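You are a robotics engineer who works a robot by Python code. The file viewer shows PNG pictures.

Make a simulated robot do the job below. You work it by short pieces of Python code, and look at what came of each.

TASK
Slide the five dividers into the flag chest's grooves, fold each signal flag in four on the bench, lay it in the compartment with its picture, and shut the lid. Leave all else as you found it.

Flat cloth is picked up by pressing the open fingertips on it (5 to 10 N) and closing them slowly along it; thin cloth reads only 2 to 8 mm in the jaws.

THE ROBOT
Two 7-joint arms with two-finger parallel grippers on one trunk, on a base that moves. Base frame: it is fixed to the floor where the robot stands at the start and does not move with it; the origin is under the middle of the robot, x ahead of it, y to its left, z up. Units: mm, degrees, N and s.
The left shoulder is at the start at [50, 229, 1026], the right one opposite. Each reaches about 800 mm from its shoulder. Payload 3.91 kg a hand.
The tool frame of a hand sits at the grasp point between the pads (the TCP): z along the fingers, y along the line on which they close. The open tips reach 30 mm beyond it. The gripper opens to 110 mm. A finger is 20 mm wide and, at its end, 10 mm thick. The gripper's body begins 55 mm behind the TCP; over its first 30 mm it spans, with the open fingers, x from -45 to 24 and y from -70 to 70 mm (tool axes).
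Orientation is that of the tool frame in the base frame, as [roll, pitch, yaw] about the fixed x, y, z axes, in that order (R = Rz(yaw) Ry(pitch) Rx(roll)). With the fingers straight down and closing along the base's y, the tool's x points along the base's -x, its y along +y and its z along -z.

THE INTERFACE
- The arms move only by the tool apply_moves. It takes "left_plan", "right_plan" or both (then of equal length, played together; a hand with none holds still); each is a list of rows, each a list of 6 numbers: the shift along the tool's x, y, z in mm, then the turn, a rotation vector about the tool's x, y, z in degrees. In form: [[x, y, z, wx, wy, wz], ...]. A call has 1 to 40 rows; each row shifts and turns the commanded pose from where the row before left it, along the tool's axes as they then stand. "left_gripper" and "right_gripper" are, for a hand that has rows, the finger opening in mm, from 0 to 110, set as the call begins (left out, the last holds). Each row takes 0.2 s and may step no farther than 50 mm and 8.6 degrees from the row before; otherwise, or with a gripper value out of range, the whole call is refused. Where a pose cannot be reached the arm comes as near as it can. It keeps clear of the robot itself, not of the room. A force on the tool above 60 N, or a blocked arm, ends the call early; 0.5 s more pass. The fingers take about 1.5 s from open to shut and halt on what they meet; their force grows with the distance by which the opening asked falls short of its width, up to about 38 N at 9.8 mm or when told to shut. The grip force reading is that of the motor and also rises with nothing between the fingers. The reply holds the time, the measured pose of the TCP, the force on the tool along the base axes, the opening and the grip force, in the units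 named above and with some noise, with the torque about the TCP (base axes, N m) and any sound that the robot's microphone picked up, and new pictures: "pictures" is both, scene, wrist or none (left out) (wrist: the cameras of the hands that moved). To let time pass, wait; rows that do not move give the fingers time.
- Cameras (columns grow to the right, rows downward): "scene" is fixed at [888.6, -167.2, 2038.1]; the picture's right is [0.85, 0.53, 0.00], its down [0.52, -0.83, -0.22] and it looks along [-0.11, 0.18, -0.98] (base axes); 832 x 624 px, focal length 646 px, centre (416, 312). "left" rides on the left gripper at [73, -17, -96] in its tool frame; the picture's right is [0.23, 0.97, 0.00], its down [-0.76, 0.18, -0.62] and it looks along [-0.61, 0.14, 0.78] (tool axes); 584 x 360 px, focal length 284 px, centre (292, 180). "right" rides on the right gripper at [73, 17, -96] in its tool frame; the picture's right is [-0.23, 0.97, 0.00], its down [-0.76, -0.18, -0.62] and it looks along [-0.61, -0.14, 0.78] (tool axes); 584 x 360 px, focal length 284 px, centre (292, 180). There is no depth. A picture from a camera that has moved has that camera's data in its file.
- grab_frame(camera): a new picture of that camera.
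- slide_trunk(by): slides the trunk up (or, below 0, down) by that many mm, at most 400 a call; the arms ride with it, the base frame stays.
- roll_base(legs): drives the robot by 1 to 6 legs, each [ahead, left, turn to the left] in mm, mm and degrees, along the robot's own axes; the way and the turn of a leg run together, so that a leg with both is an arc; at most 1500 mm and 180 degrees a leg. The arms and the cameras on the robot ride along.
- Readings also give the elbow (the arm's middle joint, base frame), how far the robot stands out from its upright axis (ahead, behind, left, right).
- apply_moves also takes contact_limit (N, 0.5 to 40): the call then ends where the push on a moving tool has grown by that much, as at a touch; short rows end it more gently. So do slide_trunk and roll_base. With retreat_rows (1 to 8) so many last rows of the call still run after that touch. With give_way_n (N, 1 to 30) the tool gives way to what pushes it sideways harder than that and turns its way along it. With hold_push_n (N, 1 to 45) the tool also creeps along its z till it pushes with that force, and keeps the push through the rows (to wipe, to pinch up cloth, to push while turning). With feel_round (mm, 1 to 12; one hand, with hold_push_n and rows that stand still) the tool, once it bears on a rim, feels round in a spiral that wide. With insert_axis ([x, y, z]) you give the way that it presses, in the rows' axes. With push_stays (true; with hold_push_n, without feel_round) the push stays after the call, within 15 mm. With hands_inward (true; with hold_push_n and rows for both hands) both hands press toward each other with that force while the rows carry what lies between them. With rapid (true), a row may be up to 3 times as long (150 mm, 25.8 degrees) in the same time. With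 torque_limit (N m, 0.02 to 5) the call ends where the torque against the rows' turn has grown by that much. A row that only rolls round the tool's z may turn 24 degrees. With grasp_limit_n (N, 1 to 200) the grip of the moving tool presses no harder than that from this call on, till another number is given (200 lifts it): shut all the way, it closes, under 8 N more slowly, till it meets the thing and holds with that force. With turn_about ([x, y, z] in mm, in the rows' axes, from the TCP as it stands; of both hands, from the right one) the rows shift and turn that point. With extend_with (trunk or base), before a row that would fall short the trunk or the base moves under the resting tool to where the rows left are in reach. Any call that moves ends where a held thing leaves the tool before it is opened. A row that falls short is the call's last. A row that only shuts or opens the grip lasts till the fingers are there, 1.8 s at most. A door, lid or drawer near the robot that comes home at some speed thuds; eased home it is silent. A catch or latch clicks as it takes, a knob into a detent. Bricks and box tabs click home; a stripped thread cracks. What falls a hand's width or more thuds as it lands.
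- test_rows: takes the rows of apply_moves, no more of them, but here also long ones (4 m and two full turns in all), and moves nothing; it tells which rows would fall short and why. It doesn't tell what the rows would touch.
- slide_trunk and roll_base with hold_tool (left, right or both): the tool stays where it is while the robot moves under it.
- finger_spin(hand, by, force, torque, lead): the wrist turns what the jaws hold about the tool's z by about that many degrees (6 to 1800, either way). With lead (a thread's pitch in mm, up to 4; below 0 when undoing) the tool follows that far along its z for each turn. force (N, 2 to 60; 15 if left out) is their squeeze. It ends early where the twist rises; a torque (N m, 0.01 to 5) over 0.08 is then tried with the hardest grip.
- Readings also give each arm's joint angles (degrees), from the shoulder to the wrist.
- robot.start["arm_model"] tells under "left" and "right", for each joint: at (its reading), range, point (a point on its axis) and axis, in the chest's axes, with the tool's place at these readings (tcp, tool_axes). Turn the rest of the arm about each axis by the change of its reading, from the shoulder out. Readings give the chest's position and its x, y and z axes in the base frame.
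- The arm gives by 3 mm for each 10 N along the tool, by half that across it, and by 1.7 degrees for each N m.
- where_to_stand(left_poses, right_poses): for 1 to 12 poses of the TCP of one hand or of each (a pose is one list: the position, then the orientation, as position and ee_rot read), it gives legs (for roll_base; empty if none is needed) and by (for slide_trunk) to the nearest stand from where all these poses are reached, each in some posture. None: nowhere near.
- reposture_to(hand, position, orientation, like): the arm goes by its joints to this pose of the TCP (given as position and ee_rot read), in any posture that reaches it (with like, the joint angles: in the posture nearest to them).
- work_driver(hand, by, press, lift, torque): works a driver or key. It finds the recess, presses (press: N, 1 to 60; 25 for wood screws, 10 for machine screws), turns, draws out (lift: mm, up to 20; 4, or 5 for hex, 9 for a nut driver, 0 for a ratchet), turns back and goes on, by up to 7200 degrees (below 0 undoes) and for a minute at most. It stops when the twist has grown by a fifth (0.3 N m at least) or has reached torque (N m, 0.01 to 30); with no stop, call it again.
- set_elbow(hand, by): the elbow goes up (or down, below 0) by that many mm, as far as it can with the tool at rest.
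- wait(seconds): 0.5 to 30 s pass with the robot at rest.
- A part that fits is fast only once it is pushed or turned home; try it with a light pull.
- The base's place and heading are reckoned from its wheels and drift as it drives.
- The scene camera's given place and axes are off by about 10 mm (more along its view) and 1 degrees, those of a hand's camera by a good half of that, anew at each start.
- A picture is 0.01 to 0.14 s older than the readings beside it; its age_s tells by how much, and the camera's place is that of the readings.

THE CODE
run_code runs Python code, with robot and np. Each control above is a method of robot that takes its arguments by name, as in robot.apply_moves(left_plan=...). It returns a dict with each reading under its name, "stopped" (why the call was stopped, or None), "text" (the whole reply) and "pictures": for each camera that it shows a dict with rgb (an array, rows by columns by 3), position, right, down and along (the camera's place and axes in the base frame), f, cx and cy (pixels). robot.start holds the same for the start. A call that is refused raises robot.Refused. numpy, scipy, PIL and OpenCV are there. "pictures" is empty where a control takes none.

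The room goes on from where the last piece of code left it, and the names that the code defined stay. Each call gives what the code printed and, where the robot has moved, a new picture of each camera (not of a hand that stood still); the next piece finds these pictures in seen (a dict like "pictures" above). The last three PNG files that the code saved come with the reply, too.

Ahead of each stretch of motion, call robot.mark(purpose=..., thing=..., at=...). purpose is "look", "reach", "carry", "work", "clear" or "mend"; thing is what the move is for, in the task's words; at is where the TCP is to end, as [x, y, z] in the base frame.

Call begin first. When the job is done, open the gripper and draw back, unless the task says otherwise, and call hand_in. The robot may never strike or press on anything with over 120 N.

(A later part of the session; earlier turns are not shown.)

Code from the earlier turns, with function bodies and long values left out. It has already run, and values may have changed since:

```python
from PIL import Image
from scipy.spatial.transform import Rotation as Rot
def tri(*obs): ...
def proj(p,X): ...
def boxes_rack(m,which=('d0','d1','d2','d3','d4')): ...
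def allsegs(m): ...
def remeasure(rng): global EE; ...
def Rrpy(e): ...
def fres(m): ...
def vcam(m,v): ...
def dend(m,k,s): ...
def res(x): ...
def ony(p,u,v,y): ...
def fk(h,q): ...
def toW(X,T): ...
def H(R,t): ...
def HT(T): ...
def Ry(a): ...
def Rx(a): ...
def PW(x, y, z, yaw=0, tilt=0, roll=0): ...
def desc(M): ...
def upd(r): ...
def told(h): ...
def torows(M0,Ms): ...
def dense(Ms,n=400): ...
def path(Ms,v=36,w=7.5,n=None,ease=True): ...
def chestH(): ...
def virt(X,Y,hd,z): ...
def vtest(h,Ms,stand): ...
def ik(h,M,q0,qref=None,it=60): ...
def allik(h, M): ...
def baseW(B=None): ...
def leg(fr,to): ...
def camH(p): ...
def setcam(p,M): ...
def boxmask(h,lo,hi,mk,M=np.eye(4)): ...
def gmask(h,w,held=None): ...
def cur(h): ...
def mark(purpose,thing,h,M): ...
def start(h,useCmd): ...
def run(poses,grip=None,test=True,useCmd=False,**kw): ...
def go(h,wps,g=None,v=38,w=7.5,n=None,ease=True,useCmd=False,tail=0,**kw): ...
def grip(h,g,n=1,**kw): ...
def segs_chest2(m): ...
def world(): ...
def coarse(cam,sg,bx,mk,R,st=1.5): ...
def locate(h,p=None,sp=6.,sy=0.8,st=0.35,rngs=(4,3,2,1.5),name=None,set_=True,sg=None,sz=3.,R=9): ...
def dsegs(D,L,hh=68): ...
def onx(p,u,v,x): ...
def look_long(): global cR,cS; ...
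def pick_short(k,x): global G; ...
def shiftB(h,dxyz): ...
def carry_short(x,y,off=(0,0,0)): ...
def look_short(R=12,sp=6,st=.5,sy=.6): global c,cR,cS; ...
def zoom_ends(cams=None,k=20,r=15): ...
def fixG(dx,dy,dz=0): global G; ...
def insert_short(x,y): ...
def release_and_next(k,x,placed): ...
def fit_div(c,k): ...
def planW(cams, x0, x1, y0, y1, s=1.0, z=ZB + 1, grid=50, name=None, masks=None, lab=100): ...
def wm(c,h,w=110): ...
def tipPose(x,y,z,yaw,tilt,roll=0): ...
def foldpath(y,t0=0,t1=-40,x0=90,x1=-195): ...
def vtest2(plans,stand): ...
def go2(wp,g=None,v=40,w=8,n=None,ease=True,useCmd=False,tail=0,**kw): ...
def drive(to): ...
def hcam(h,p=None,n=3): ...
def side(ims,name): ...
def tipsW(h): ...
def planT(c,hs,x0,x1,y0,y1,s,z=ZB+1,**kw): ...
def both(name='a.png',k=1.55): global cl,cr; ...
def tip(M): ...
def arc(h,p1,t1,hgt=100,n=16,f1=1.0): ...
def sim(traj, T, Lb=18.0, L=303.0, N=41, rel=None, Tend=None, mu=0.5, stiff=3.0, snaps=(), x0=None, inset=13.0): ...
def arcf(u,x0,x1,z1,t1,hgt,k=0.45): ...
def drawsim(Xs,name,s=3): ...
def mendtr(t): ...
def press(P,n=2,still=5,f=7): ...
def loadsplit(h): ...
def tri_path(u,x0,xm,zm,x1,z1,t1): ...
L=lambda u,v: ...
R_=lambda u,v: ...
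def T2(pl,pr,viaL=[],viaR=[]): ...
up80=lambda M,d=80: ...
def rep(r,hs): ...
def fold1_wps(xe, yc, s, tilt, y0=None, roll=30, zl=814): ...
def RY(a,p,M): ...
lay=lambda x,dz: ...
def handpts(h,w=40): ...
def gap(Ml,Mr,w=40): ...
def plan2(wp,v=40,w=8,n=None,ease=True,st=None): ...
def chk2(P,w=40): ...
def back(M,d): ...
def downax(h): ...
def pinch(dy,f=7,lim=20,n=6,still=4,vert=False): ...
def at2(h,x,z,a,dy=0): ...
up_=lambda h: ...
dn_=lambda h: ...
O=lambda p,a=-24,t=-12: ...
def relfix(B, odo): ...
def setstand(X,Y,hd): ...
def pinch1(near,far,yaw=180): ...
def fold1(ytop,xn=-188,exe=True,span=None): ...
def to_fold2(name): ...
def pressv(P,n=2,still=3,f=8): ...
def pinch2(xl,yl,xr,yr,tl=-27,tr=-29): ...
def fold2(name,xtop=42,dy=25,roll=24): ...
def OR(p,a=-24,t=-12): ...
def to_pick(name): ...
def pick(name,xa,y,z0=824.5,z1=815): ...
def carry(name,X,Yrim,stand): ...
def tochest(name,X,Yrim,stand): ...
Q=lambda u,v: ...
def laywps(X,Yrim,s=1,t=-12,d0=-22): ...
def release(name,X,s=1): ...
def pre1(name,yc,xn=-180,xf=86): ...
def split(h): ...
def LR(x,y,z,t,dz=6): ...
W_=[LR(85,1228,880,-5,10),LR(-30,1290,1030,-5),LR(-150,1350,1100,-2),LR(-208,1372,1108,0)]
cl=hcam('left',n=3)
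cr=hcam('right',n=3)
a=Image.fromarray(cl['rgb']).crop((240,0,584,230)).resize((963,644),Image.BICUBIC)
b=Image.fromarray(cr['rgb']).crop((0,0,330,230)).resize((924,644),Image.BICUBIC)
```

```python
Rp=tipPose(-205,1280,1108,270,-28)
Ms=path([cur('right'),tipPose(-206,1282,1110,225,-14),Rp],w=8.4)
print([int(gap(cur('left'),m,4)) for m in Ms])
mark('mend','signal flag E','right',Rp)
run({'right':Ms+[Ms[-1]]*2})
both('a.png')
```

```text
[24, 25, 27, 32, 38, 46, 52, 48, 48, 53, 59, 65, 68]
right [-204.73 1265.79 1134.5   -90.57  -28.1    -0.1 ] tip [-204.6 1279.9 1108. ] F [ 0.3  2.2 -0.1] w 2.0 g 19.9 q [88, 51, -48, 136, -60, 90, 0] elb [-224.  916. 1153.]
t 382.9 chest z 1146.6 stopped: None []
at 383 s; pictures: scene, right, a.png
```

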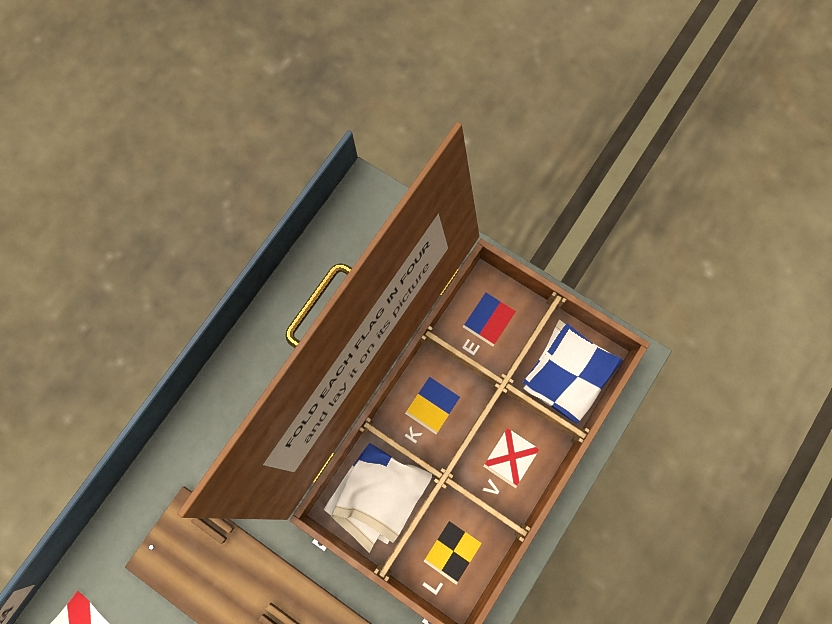

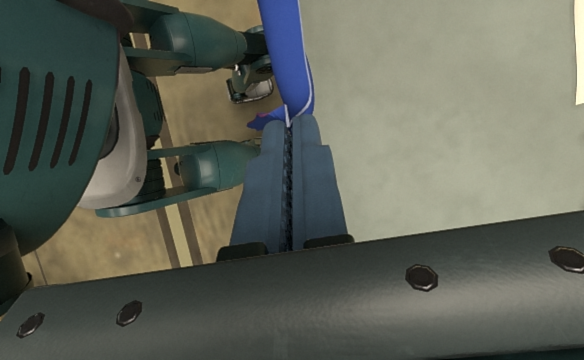

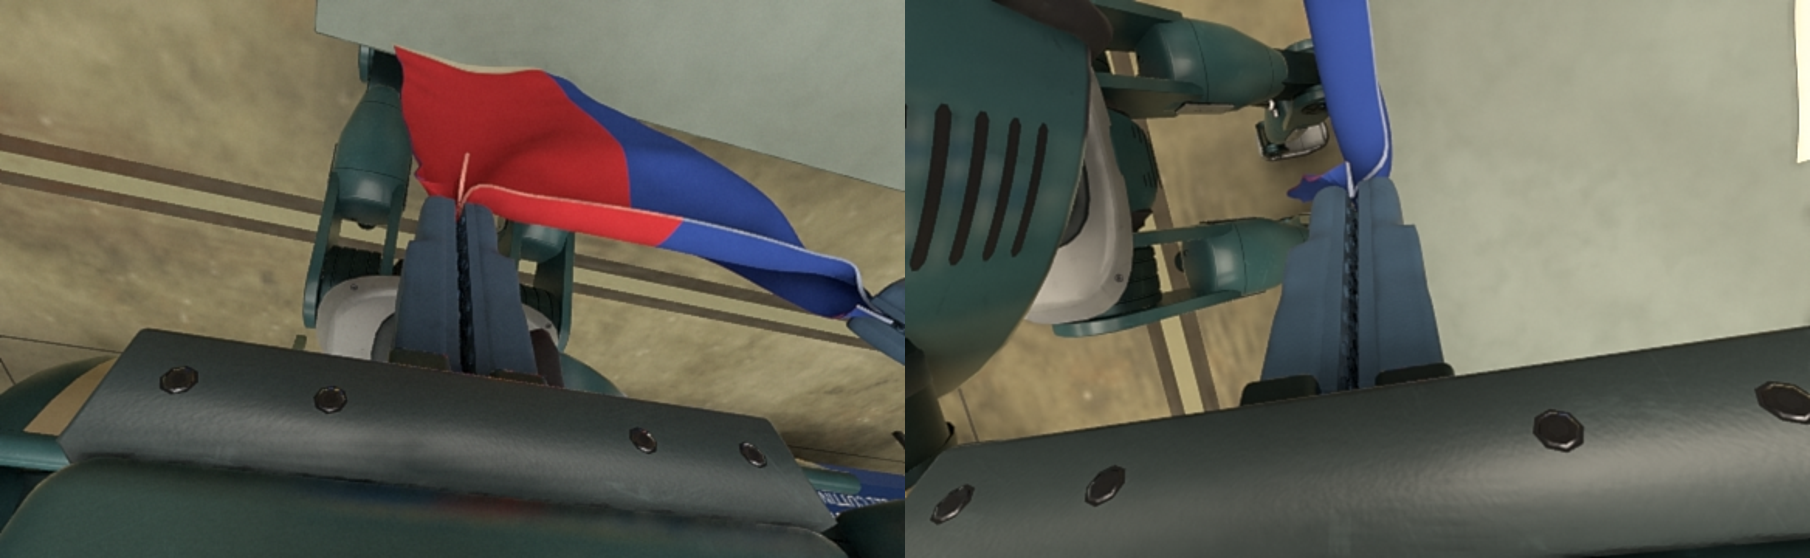

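```python
def LR(x,z,t): return tipPose(x,1455,z,180,t),tipPose(x+2,1282,z+6,270,-28)
W_=[LR(-204,1092,0),LR(-165,1062,-1),LR(-60,972,-3),LR(45,882,-5),LR(116,807,-6)]
mark('mend','signal flag E','left',W_[-1][0])
r=go2({'left':[w[0] for w in W_],'right':[w[1] for w in W_]},v=26)
both('a.png')
```

```text
left [ 112.16 1455.51  836.8  -179.97   -6.      0.2 ] tip [ 115.3 1455.4  807. ] F [-0.4 -1.3  0.4] w 2.0 g 18.2 q [86, 17, -107, 67, -92, 68, 54] elb [ -99. 1669. 1118.]
right [ 118.4  1268.68  840.2   -89.77  -28.     -0.2 ] tip [ 118.2 1282.8  813.7] F [-0.6  2.2  0.8] w 2.0 g 19.8 q [66, 21, -69, 55, -90, 74, -66] elb [-152. 1052. 1034.]
t 387.3 chest z 1147.7 stopped: None []
at 387 s; pictures: scene, right, left, a.png
```

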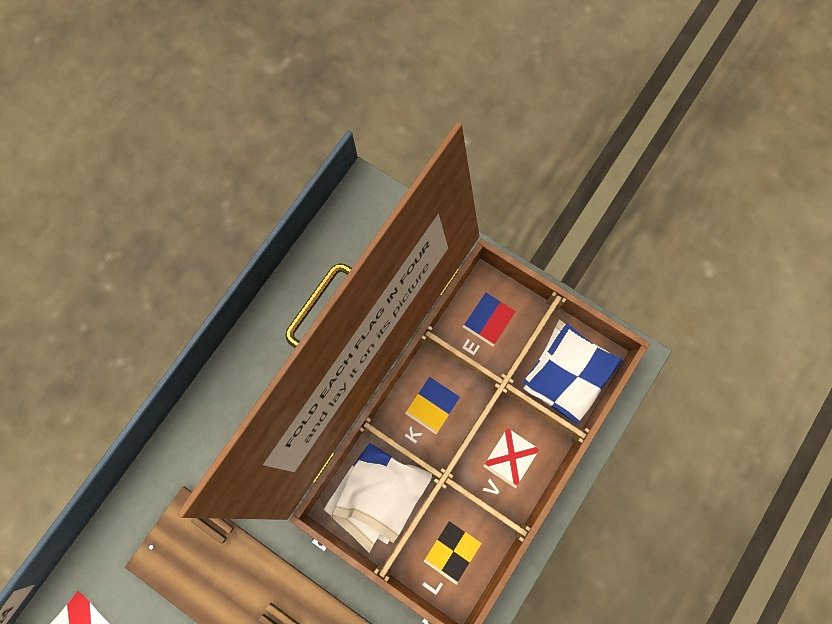

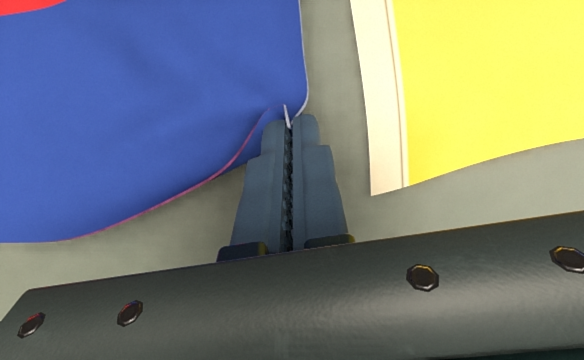

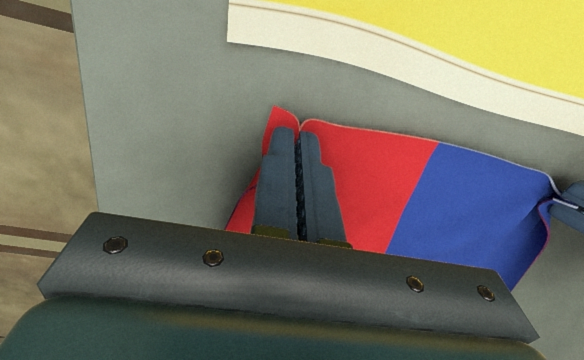

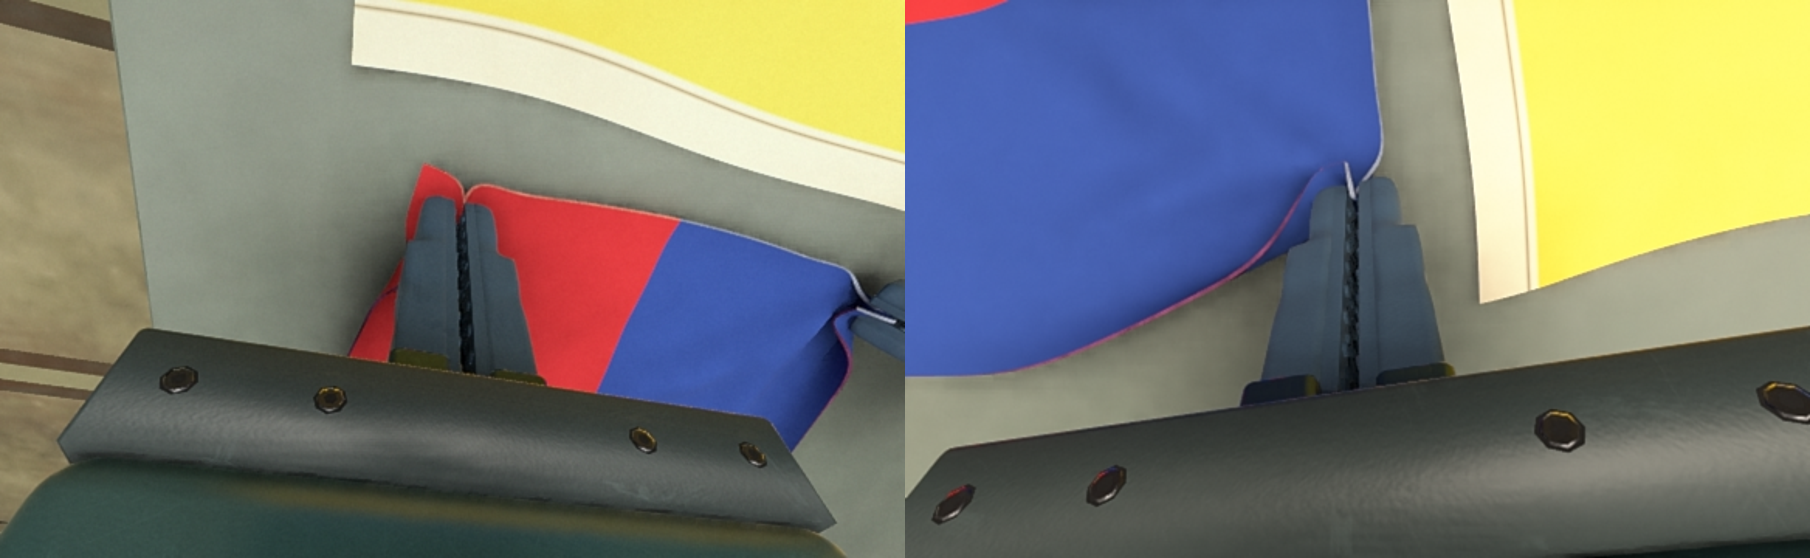

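```python
Lr=[tipPose(116,1455+18*k/5,803.5,180,-6) for k in range(1,6)];Rr=[tipPose(118,1282-24*k/5,813+.4*k,270,-28) for k in range(1,6)]
mark('clear','signal flag E','left',Lr[-1])
run({'left':Lr,'right':Rr},{'left':40,'right':30})
P=plan2({'left':[tipPose(108,1476,845,180,-5),tipPose(-40,1480,885,180,-2),tipPose(-168,1385,872,180,0)],'right':[tipPose(115,1245,850,266,-26),tipPose(105,1255,885,225,-12),tipPose(104,1372,890,180,0)]},v=42,w=8.4)
print([int(gap(a,b)) for a,b in zip(P['left'],P['right'])])
mark('reach','signal flag E','left',P['left'][-1])
run(P,{'left':52,'right':52})
both('a.png')
side([planW([c],-260,160,1200,1560,2.1,z=800,grid=20,lab=40) for c in (cl,cr)],'b.png')
```

```text
left [ 112.99 1473.06  833.5  -179.97   -5.8    -0.1 ] tip [ 116.  1473.1  803.7] F [-0.1 -0.3  1.5] w 40.1 g 0.2 q [85, 20, -107, 68, -92, 68, 52] elb [-102. 1680. 1118.]
right [ 118.5  1242.86  841.1   -89.67  -27.6     0.2 ] tip [ 118.5 1256.8  814.5] F [0.2 0.2 0. ] w 29.9 g 0.2 q [66, 24, -68, 56, -89, 75, -68] elb [-157. 1038. 1035.]
t 388.8 chest z 1147.7 stopped: None []
[117, 116, 114, 126, 122, 117, 126, 128, 115, 92, 73, 97, 110]
left [-167.66 1384.73  900.5  -179.67    0.1    -0.2 ] tip [-167.7 1384.8  870.5] F [0.2 0.  0. ] w 52.0 g 0.0 q [95, 17, -106, 123, -94, 75, 108] elb [ -97. 1665. 1168.]
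right [ 103.65 1371.84  920.8   179.83   -0.1    -0.3 ] tip [ 103.7 1372.   890.8] F [0.2 0.1 0.5] w 52.0 g 0.2 q [79, -1, -76, 50, -107, 94, 47] elb [-116. 1165. 1096.]
t 392.0 chest z 1147.9 stopped: None []
at 392 s; pictures: scene, right, left, a.png, b.png
```

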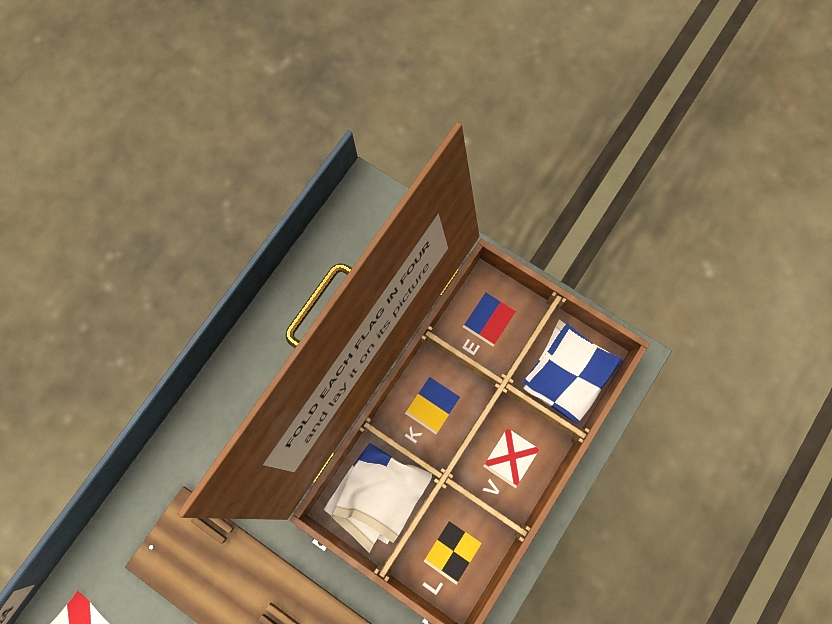

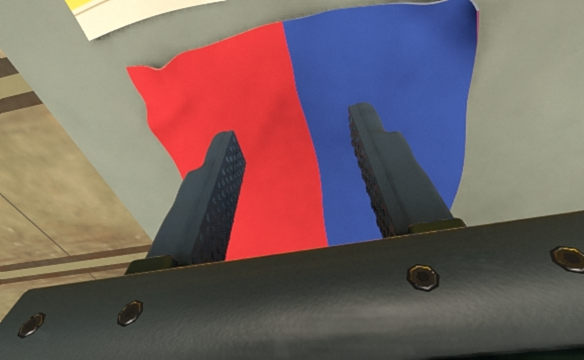

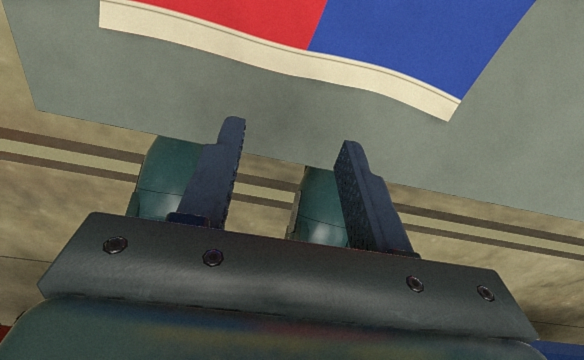

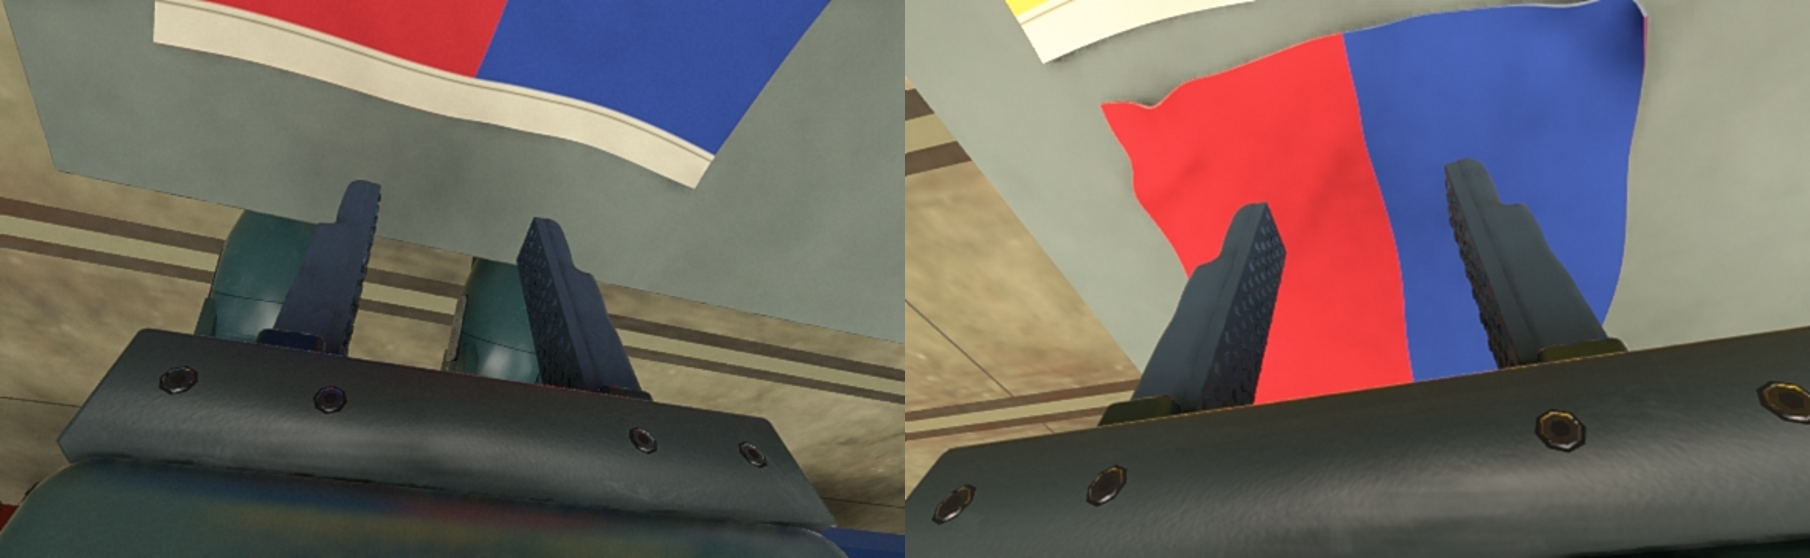

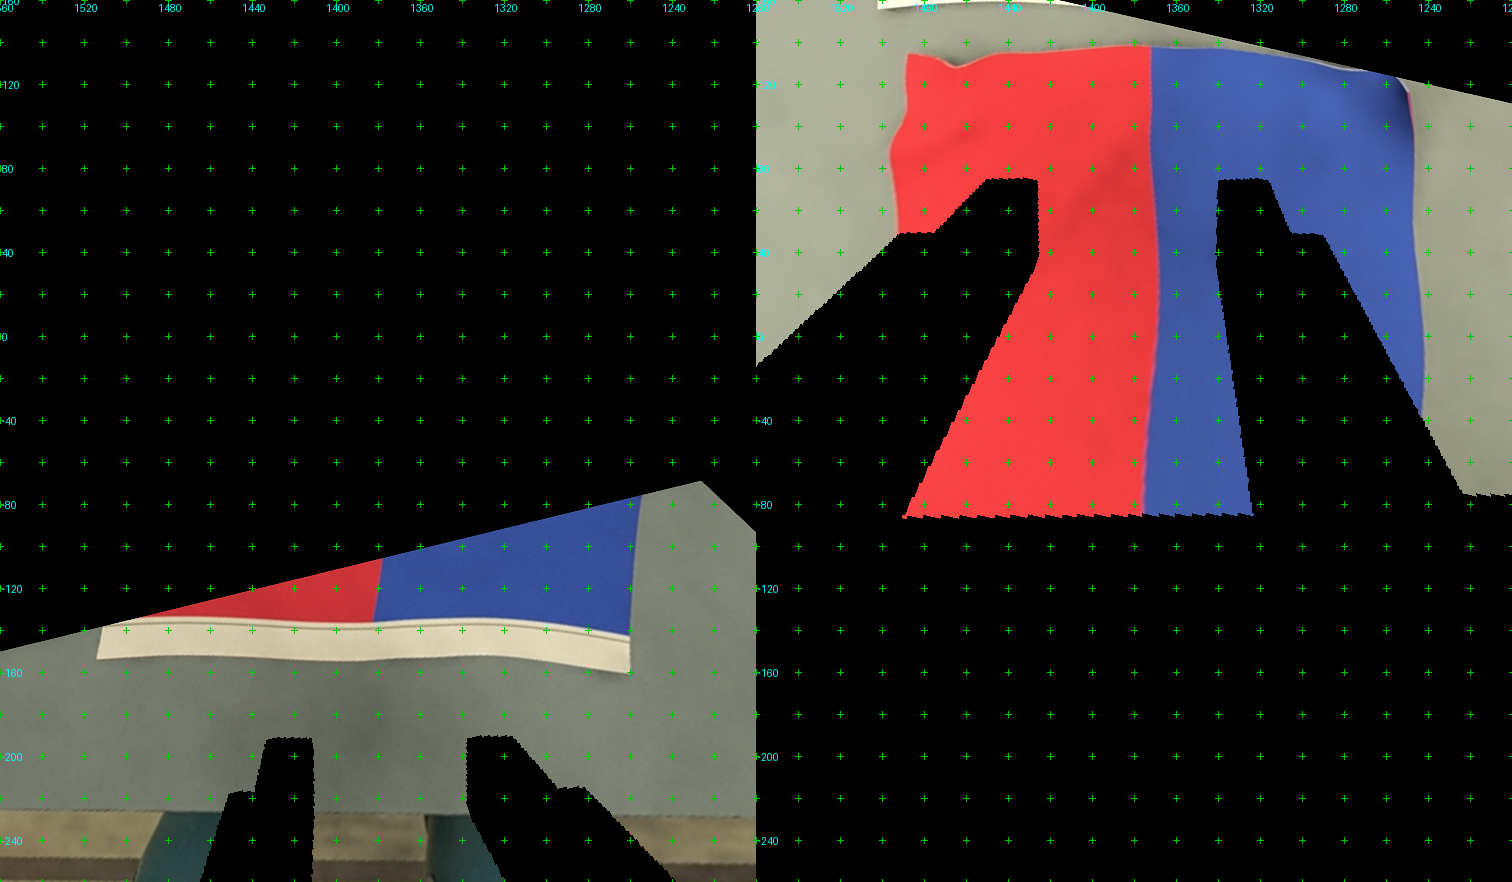

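```python
def level(P,f,vert=False,tol=11):
    s={h:split(h) for h in P};print('split',{h:round(float(v),1) for h,v in s.items()})
    for it in range(2):
        if max(abs(v) for v in s.values())<=tol: break
        Q={}
        for h in P:
            M=cur(h);t=tip(M);a=np.clip(.028*s[h],-.8,.8) if abs(s[h])>tol*.6 else 0
            # lift the finger that bears more: turn about the level axis across the closing line
            yv=M[:3,1];ax=np.cross(yv,[0,0,1]);ax/=np.linalg.norm(ax)
            N=M.copy();N[:3,3]-=t;Q[h]=H(Rot.from_rotvec(np.radians(a)*ax).as_matrix(),t-[0,0,2.2])@N
        kw=dict(insert_axis=downax(list(P)[0])) if vert else {}
        run({h:[Q[h]]*3 for h in Q},hold_push_n=f,**kw)
        s={h:split(h) for h in P};print('split',{h:round(float(v),1) for h,v in s.items()})
    return s
def press1(near,far,yaw=180,tf=0,f=9):
    P={'left':tipPose(near[0],near[1],802.5,yaw,0),'right':tipPose(far[0],far[1],805.5,yaw,tf)}
    go2({h:[H(np.eye(3),[0,0,22])@P[h],H(np.eye(3),[0,0,6])@P[h]] for h in P},v=30)
    press(P,n=2,still=3,f=f)
    print({h:round(float(split(h)),1) for h in P});return P
mark('reach','signal flag E','left',[-140,1383,832])
P1=press1((-140,1383),(124,1370),178.5,-3)
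```

```text
left [-140.   1382.79  838.6   178.43   -0.4    -0.2 ] tip [-139.8 1382.9  808.6] F [ 0.1 -0.2  0.2] w 52.0 g 0.0 q [88, 16, -112, 114, -102, 71, 102] elb [ -97. 1662. 1131.]
right [ 122.3  1369.88  840.9   178.43   -2.7    -0.1 ] tip [ 123.7 1369.9  810.9] F [-0.2  0.1  0. ] w 52.0 g 0.0 q [74, -5, -80, 39, -111, 82, 43] elb [-124. 1189. 1065.]
t 393.5 chest z 1147.9 stopped: None []
left [-140.15 1382.46  831.6   178.43   -0.2    -0.3 ] tip [-140.  1382.6  801.6] F [0.1 1.2 9.7] w 52.0 g 0.4 q [87, 16, -112, 114, -102, 71, 101] elb [ -96. 1659. 1126.]
right [ 123.16 1370.22  836.3   178.53   -3.3     0.2 ] tip [ 124.9 1370.1  806.3] F [-1.  -1.8  9.6] w 52.0 g 0.0 q [73, -6, -80, 38, -112, 82, 42] elb [-126. 1192. 1064.]
t 394.7 chest z 1147.6 stopped: None []
{'left': -22.8, 'right': -10.4}
at 395 s; pictures: scene, right, left
```

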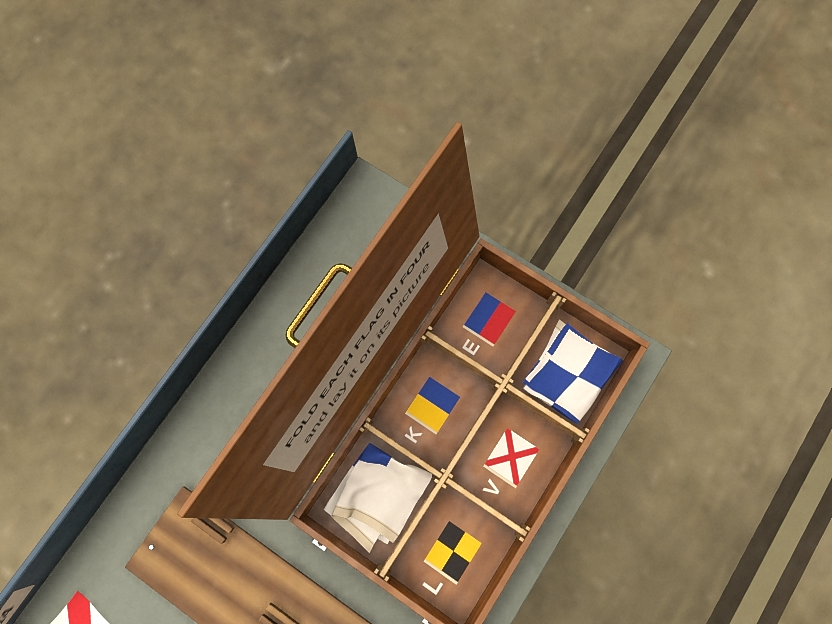

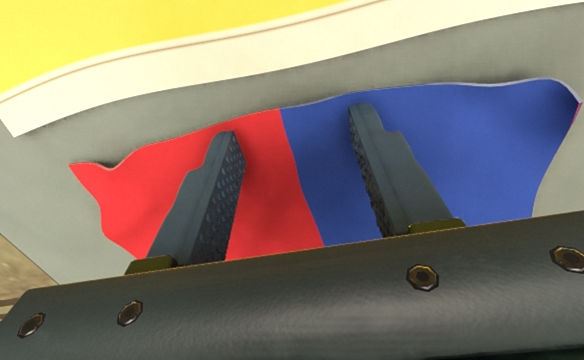

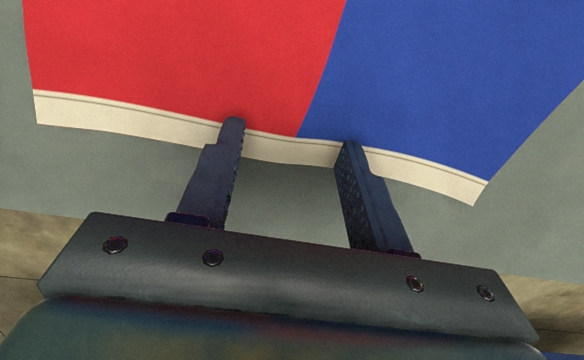

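```python
s=level(P1,9)
if max(abs(v) for v in s.values())<15:
    pinch({'left':0,'right':0},f=9,n=1,still=4)
both('a.png')
```

```text
split {'left': -22.8, 'right': -10.4}
left [-140.23 1382.35  831.5   178.43   -0.4    -0.5 ] tip [-140.  1382.6  801.5] F [-0.   1.4  9.9] w 52.0 g 0.9 q [87, 15, -112, 114, -102, 71, 102] elb [ -96. 1658. 1126.]
right [ 123.25 1370.23  836.3   178.53   -3.1     0.  ] tip [ 124.9 1370.2  806.3] F [-0.9 -1.4  9.5] w 52.0 g 0.1 q [73, -6, -80, 38, -111, 82, 42] elb [-126. 1192. 1064.]
t 395.5 chest z 1147.7 stopped: None []
split {'left': -9.2, 'right': 12.8}
left [-140.   1382.18  831.5   178.43    0.1    -0.6 ] tip [-140.  1382.5  801.5] F [-0.1  2.   9.8] w 52.0 g 0.5 q [87, 15, -112, 113, -102, 71, 101] elb [ -96. 1658. 1126.]
right [ 123.16 1370.22  836.3   178.53   -3.2     0.2 ] tip [ 124.8 1370.1  806.3] F [-0.9 -1.5  9.1] w 52.0 g 0.1 q [73, -6, -80, 38, -112, 82, 42] elb [-126. 1192. 1064.]
t 396.4 chest z 1147.7 stopped: None []
split {'left': 8.1, 'right': 1.3}
left [-140.38 1382.02  831.5   178.33    0.1    -0.6 ] tip [-140.4 1382.3  801.5] F [0.  1.8 9. ] w 2.7 g 19.9 q [87, 15, -112, 113, -102, 71, 101] elb [ -96. 1658. 1126.]
right [ 123.05 1372.12  836.2   178.73   -3.5     0.1 ] tip [ 124.9 1372.   806.3] F [-0.   0.9  9. ] w 2.7 g 19.9 q [73, -5, -80, 38, -112, 81, 42] elb [-126. 1192. 1063.]
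t 399.8 chest z 1147.7 stopped: None []
at 400 s; pictures: scene, right, left, a.png
```

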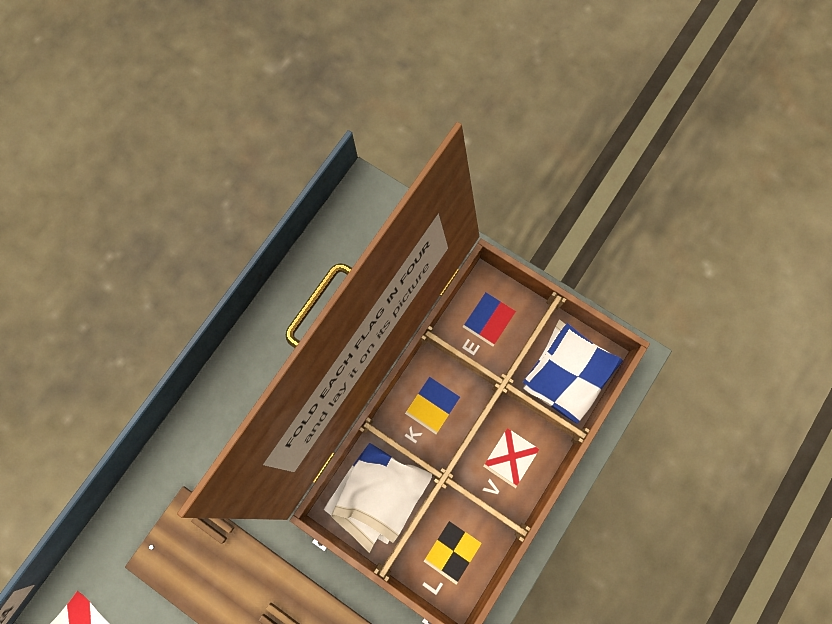

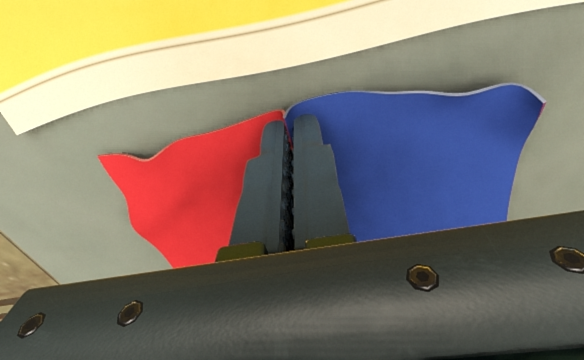

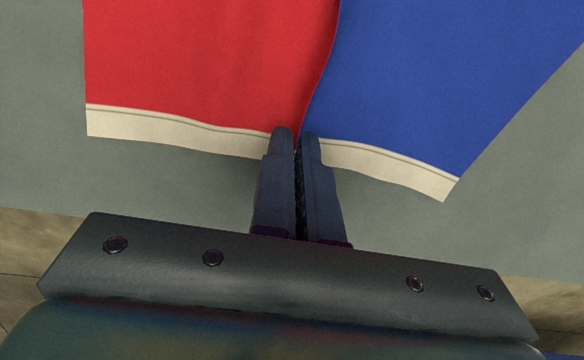

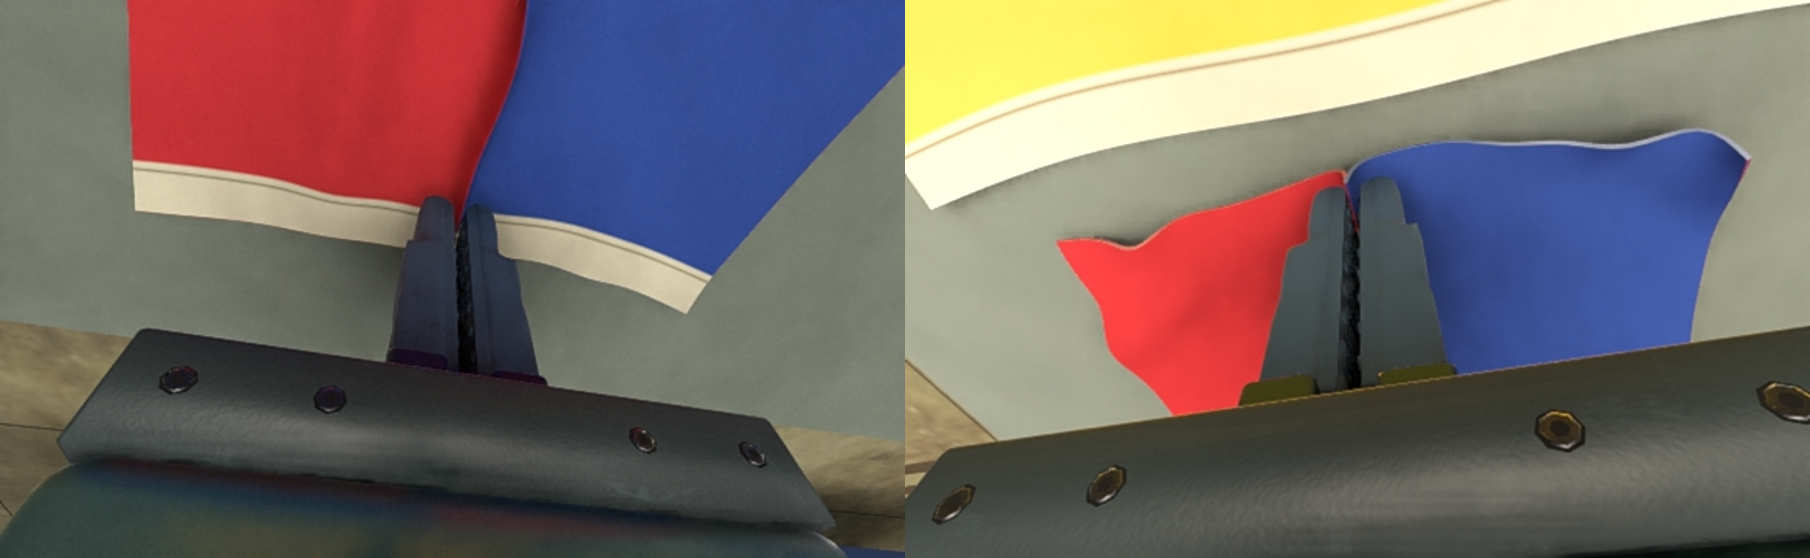

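```python
P=fold1(1446,xn=-172,exe=False)
mark('work','signal flag E','left',P['left'][-1])
run(P)
both('a.png')
```

```text
gaps [98, 103, 103, 103, 103, 102, 102, 103, 103, 103, 103, 103, 103, 103, 103, 103, 103, 103, 103]
every row is in reach
left [-172.   1266.14  835.6  -179.97    0.3   -24.2 ] tip [-172.2 1278.4  808.2] F [-0.3  0.4  0.4] w 2.7 g 19.7 q [86, -22, -114, 78, -83, 91, 102] elb [-128. 1463. 1123.]
right [  91.64 1263.16  837.    179.93    0.1   -23.8 ] tip [  91.6 1275.3  809.6] F [0.4 0.1 0.2] w 2.7 g 19.7 q [63, 25, -67, 66, -97, 76, 32] elb [-166. 1033. 1022.]
t 404.1 chest z 1148.2 stopped: None []
at 404 s; pictures: scene, right, left, a.png
```

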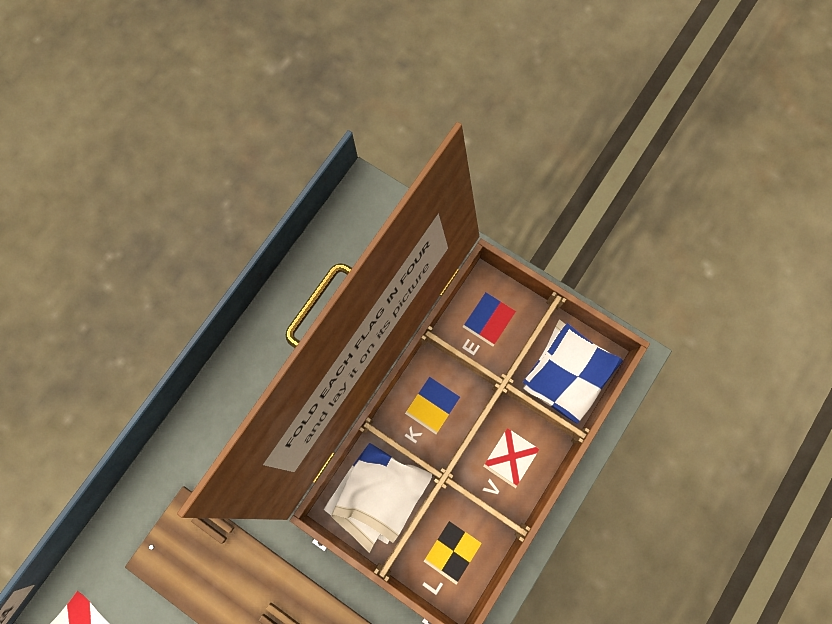

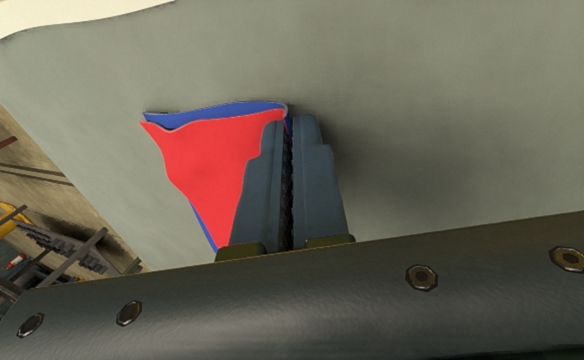

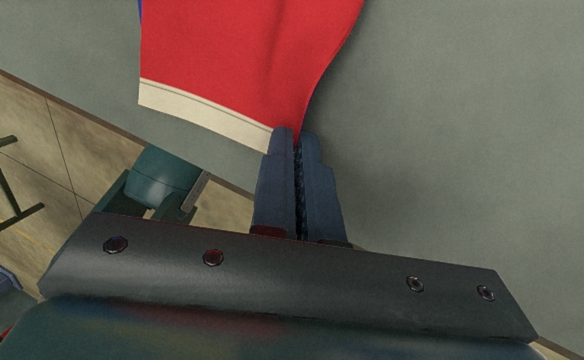

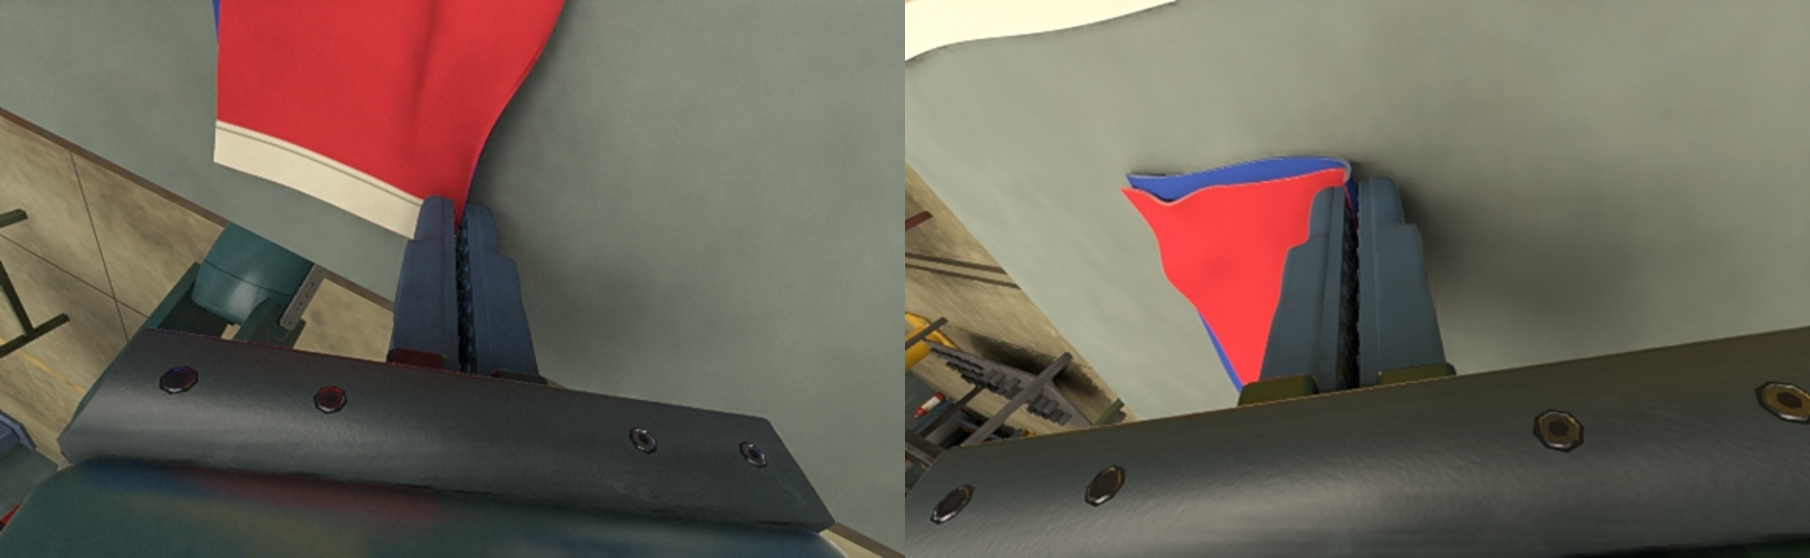

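```python
to_fold2('signal flag E')
```

```text
left [ -40.14 1416.25  888.1    90.03  -27.5    -0.3 ] tip [ -40.  1402.4  861.5] F [ 0.1  0.  -0.2] w 43.9 g 0.0 q [95, 37, -114, 109, -83, 43, -22] elb [-137. 1769. 1164.]
right [ -39.79 1250.35  889.1   -90.37  -29.     -0.1 ] tip [ -39.8 1264.9  862.9] F [ 0.1  0.5 -0.2] w 43.9 g 0.1 q [59, 48, -68, 108, -92, 71, -39] elb [-236.  930. 1040.]
t 408.2 chest z 1147.3 stopped: None []
at 408 s; pictures: scene, right, left, a.png, b.png
```

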